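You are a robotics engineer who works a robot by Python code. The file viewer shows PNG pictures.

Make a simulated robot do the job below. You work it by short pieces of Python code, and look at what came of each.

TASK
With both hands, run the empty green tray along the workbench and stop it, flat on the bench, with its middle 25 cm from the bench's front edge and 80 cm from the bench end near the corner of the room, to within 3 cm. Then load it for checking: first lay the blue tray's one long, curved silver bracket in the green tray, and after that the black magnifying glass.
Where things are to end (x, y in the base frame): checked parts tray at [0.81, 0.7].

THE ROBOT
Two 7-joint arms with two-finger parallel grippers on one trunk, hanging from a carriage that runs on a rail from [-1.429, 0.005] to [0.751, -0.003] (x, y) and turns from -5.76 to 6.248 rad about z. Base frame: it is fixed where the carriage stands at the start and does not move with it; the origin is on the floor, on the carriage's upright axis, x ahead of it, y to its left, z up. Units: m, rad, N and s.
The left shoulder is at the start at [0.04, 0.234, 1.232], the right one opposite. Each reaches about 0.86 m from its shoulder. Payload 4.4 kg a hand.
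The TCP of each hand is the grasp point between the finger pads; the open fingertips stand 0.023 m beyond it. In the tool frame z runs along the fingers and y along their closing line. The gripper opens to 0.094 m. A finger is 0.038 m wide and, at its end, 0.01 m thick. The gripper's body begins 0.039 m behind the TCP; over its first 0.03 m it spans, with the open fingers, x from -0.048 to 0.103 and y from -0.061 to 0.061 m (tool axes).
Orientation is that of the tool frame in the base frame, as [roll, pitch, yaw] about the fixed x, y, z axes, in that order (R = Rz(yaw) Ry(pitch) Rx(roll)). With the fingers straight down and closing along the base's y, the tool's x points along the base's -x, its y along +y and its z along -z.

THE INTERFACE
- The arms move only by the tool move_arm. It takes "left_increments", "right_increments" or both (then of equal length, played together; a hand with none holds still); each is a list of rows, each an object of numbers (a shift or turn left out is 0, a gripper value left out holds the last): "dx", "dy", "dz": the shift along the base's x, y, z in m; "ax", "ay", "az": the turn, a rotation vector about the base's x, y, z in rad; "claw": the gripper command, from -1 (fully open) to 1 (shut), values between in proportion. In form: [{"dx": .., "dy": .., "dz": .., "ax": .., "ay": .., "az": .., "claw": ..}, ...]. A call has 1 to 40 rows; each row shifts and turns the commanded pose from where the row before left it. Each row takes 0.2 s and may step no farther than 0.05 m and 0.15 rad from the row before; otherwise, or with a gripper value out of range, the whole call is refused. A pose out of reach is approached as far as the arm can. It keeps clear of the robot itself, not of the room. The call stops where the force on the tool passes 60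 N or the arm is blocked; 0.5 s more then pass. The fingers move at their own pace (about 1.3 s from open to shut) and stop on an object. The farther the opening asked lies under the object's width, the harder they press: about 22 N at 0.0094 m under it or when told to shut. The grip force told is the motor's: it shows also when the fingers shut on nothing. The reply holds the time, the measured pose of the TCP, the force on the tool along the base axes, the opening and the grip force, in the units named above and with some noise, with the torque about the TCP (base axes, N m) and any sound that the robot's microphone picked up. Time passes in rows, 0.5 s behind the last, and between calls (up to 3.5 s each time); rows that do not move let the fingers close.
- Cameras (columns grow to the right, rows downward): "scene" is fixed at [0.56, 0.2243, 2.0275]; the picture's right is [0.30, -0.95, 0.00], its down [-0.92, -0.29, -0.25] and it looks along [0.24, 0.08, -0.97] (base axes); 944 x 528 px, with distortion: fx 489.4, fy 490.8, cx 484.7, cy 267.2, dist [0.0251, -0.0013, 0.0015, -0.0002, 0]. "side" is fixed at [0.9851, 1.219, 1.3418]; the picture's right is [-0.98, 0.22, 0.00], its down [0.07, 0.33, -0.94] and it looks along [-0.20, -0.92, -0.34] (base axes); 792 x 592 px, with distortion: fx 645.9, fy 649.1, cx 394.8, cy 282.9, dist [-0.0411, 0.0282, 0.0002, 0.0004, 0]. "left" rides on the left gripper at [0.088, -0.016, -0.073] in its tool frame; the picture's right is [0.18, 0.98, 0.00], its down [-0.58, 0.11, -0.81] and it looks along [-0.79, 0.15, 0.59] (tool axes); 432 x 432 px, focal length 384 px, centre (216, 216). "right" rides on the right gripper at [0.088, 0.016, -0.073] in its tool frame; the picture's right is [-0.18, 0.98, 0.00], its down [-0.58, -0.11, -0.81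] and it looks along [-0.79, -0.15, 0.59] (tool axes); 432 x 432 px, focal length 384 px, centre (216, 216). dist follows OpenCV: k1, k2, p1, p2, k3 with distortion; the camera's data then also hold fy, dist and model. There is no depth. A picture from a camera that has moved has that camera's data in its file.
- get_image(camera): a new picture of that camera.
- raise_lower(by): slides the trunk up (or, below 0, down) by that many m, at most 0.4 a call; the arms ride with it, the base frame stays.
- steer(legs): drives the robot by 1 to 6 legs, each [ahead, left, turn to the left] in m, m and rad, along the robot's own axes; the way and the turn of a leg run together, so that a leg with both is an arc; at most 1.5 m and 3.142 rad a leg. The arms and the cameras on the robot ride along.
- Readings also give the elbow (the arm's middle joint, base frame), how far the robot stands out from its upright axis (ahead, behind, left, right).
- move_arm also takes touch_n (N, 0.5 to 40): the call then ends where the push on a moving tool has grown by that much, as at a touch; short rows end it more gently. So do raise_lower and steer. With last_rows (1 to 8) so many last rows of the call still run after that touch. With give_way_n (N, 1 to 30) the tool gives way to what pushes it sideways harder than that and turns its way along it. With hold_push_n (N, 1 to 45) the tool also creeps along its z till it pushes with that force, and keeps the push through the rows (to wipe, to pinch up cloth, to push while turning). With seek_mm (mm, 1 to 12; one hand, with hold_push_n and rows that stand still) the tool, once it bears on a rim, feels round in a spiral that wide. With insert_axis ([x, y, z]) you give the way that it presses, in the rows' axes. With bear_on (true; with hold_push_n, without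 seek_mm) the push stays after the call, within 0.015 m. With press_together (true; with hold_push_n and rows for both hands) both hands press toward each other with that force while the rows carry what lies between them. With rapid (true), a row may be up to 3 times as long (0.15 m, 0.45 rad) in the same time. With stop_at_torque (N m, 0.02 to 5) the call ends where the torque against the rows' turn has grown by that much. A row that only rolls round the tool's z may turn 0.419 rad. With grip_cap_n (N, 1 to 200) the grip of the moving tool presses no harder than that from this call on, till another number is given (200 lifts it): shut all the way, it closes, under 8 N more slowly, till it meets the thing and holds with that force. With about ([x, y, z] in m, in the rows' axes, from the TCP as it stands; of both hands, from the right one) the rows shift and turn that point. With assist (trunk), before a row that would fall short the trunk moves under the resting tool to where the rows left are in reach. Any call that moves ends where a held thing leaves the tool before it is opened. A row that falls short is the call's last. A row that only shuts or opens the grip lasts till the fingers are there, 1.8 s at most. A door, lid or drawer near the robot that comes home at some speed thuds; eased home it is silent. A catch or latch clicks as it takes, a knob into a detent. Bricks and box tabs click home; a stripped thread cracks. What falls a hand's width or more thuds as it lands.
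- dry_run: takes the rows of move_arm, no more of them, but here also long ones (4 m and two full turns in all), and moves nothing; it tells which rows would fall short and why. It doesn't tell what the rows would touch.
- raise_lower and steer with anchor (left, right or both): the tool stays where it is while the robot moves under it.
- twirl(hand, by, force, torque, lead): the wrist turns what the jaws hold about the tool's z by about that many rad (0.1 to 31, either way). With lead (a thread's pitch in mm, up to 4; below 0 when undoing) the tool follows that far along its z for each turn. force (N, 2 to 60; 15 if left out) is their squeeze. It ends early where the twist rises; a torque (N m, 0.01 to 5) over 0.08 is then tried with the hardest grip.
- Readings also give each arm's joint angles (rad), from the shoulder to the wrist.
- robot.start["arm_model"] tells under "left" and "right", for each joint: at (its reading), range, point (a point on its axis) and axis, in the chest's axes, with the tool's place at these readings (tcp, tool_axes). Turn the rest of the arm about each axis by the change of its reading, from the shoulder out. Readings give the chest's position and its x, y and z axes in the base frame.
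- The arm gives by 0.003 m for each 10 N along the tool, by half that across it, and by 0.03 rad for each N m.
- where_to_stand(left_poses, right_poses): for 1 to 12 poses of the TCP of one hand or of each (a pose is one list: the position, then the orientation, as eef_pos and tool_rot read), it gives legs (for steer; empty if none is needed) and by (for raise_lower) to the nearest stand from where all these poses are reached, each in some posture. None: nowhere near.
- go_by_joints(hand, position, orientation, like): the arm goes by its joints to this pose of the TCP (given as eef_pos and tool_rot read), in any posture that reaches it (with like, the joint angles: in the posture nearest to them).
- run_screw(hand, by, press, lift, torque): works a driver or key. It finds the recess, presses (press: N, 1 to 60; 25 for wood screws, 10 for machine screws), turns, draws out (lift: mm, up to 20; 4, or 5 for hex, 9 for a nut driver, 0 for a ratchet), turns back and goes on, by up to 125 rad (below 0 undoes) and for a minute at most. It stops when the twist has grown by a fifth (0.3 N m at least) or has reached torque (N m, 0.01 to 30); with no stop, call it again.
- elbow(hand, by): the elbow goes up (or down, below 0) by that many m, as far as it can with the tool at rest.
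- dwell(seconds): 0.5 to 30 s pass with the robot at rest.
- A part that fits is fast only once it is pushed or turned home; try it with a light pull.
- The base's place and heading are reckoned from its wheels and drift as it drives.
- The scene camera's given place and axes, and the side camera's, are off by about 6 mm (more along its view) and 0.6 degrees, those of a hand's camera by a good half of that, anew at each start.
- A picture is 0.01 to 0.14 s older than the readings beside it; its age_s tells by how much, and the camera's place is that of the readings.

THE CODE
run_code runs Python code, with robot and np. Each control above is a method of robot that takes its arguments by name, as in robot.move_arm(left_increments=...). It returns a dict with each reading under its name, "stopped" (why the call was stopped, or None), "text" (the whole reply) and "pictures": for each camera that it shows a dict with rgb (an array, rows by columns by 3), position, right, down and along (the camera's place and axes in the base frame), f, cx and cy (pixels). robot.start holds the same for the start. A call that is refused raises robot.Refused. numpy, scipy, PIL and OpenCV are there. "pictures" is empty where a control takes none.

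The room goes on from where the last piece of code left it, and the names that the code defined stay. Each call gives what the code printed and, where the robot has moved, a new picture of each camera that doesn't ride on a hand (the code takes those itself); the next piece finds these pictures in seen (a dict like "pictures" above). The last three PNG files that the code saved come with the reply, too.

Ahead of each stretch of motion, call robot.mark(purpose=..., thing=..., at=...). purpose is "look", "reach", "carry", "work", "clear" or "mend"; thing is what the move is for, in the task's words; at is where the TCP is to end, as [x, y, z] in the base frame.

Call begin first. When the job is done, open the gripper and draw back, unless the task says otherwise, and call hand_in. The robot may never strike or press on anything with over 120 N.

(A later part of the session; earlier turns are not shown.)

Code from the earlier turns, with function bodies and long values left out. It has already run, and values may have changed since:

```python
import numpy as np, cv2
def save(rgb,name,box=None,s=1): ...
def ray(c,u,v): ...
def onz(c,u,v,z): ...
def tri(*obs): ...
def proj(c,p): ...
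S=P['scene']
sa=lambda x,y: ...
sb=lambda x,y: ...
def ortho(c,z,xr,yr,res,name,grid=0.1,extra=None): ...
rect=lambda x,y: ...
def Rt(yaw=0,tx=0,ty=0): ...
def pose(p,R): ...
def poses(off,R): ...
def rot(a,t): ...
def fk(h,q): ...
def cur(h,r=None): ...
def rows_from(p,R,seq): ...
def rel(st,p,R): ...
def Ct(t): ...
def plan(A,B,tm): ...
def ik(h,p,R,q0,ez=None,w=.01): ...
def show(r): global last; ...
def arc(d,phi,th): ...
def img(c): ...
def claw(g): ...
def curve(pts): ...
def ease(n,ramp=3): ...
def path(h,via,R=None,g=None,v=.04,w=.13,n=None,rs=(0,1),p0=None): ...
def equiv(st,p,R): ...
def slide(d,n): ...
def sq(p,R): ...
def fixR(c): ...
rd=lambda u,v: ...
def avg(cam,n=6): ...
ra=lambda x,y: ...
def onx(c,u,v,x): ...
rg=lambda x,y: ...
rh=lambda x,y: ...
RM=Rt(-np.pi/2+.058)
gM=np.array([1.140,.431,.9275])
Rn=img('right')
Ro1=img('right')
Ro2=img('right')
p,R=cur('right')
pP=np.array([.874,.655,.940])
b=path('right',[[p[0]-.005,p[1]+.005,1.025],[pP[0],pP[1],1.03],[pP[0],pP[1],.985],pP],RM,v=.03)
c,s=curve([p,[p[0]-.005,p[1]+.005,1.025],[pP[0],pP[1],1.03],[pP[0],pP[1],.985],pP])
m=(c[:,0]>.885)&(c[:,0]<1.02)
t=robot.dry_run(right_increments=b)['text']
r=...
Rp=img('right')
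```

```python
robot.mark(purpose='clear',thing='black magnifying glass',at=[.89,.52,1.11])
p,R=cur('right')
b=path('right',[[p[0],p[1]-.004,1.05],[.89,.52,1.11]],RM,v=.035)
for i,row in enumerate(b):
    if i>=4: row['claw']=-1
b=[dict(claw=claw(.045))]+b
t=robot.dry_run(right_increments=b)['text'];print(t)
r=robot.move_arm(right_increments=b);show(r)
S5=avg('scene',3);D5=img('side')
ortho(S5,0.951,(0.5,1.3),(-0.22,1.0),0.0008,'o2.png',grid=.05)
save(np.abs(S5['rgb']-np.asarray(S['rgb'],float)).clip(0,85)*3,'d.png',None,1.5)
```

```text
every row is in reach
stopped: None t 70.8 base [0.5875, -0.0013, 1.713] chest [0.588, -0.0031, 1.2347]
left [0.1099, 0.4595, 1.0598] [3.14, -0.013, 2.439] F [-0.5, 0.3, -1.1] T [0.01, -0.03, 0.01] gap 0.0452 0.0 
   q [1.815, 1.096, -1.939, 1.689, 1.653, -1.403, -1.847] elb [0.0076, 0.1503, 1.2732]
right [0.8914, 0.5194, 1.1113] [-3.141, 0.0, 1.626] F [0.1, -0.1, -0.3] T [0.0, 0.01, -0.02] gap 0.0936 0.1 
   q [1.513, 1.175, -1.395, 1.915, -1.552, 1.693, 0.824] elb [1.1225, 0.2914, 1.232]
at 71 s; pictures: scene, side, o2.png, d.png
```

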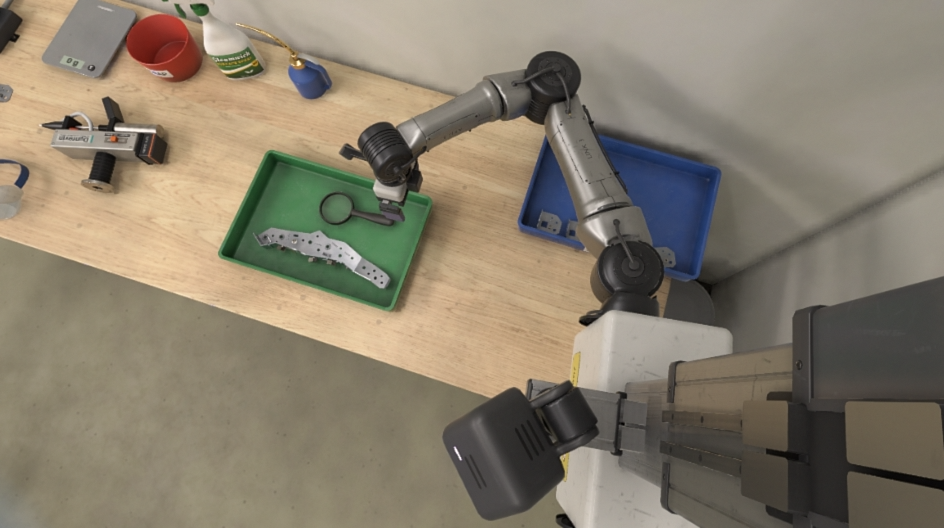

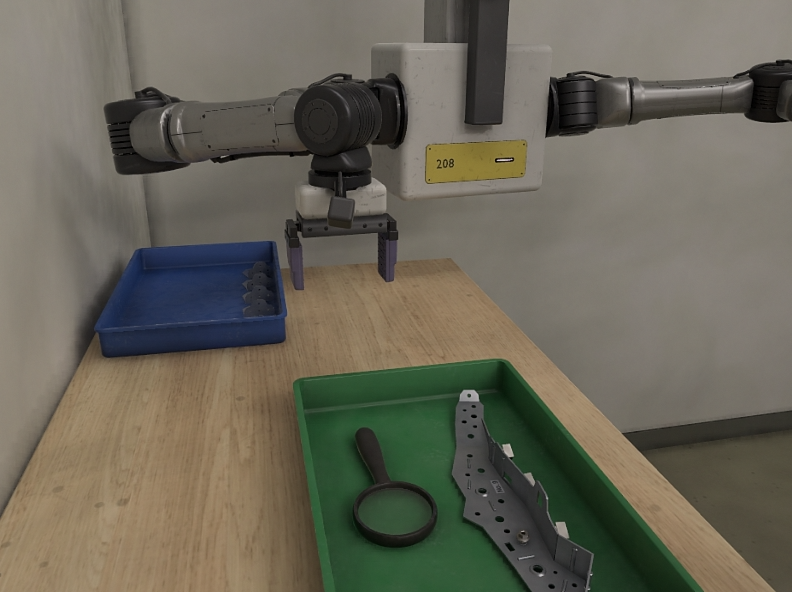

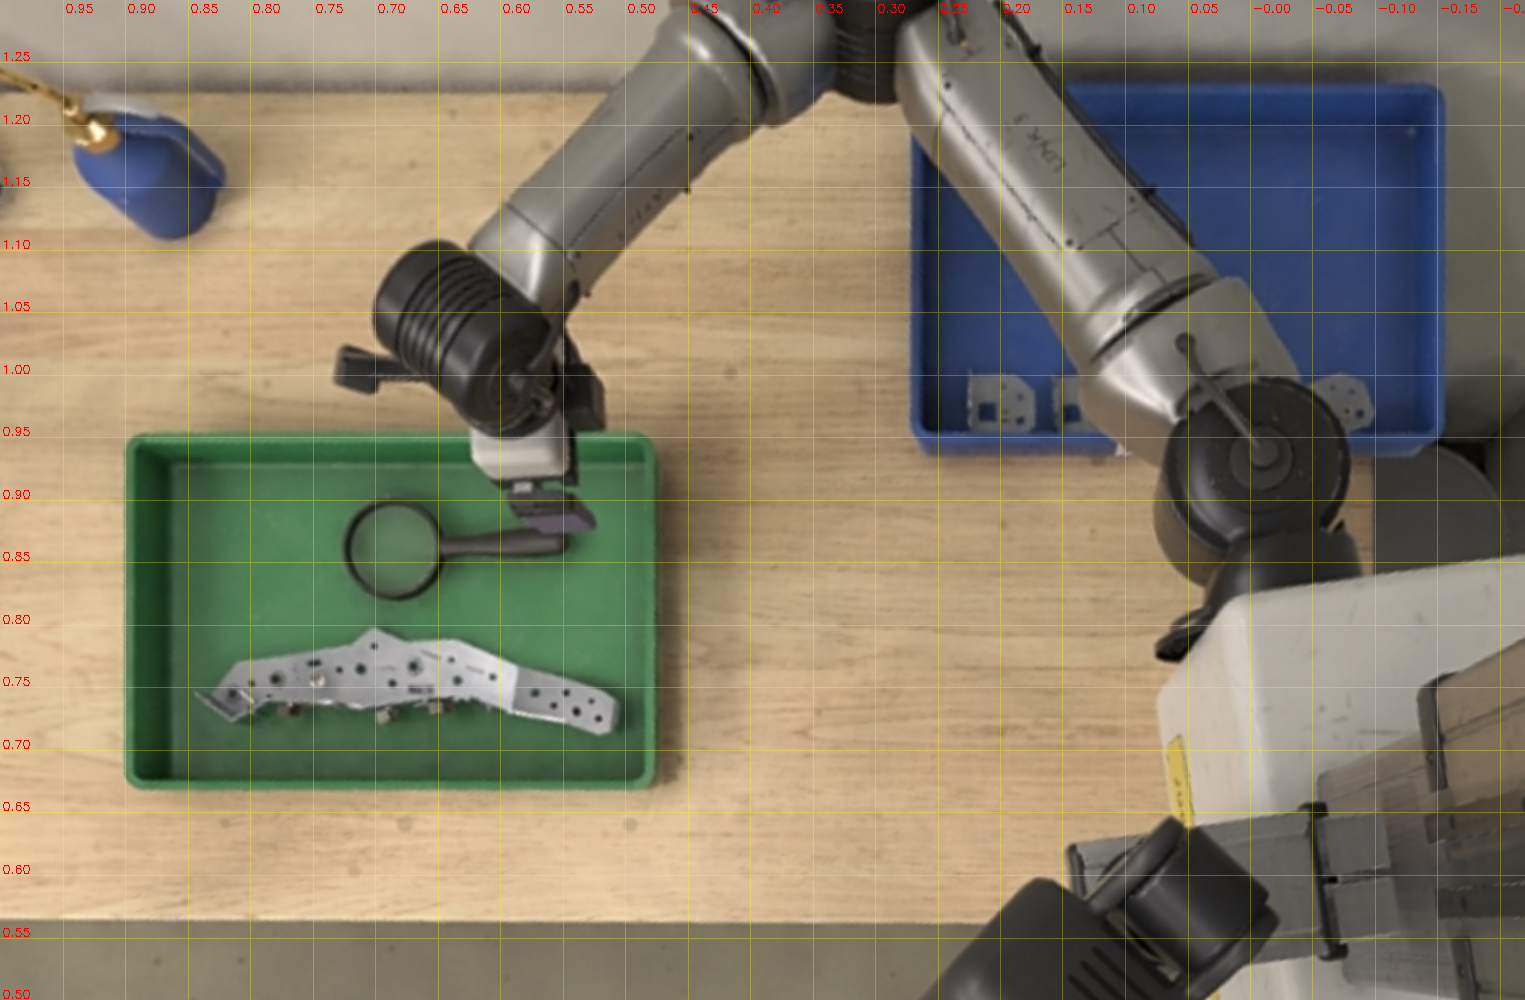

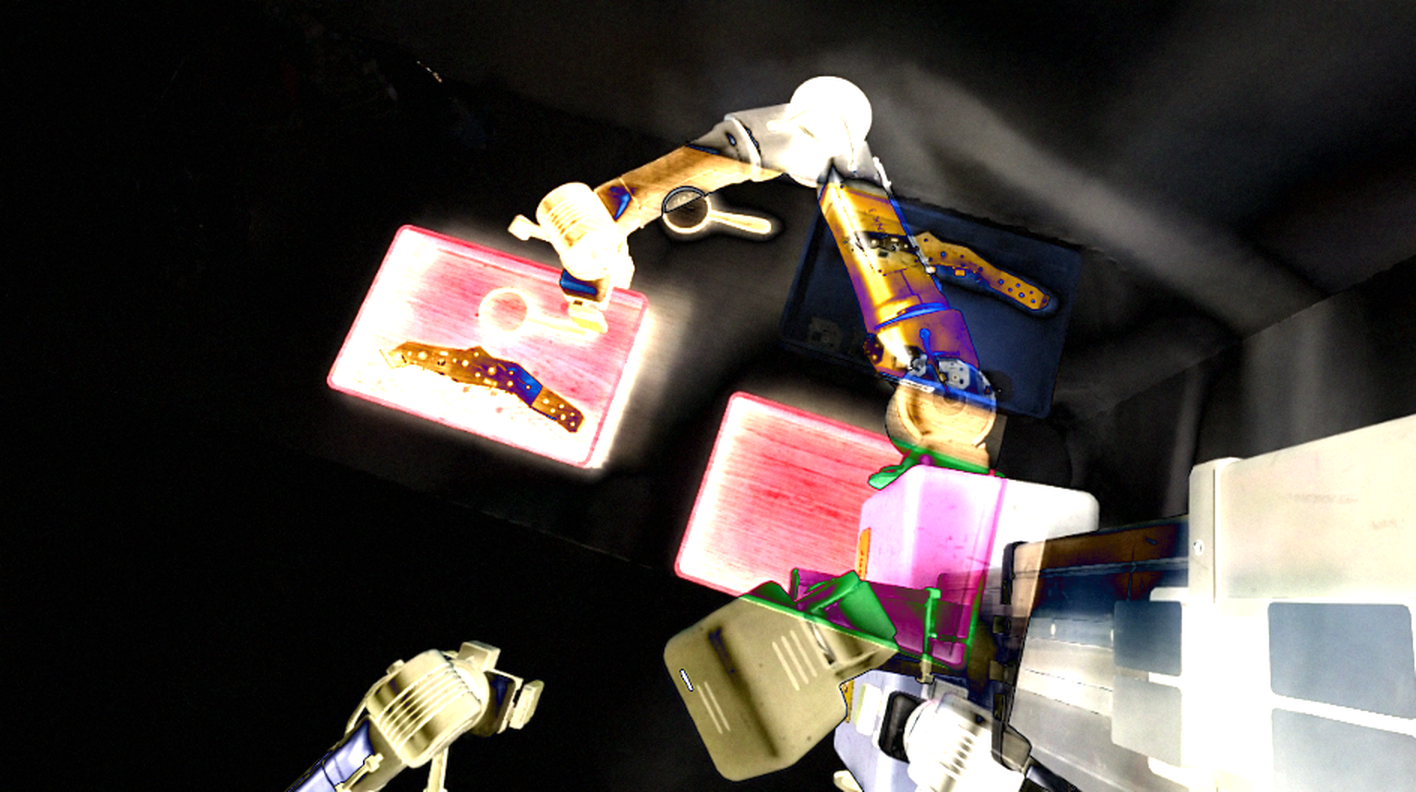

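Request:
hand_in()

```text
Handed in.
```

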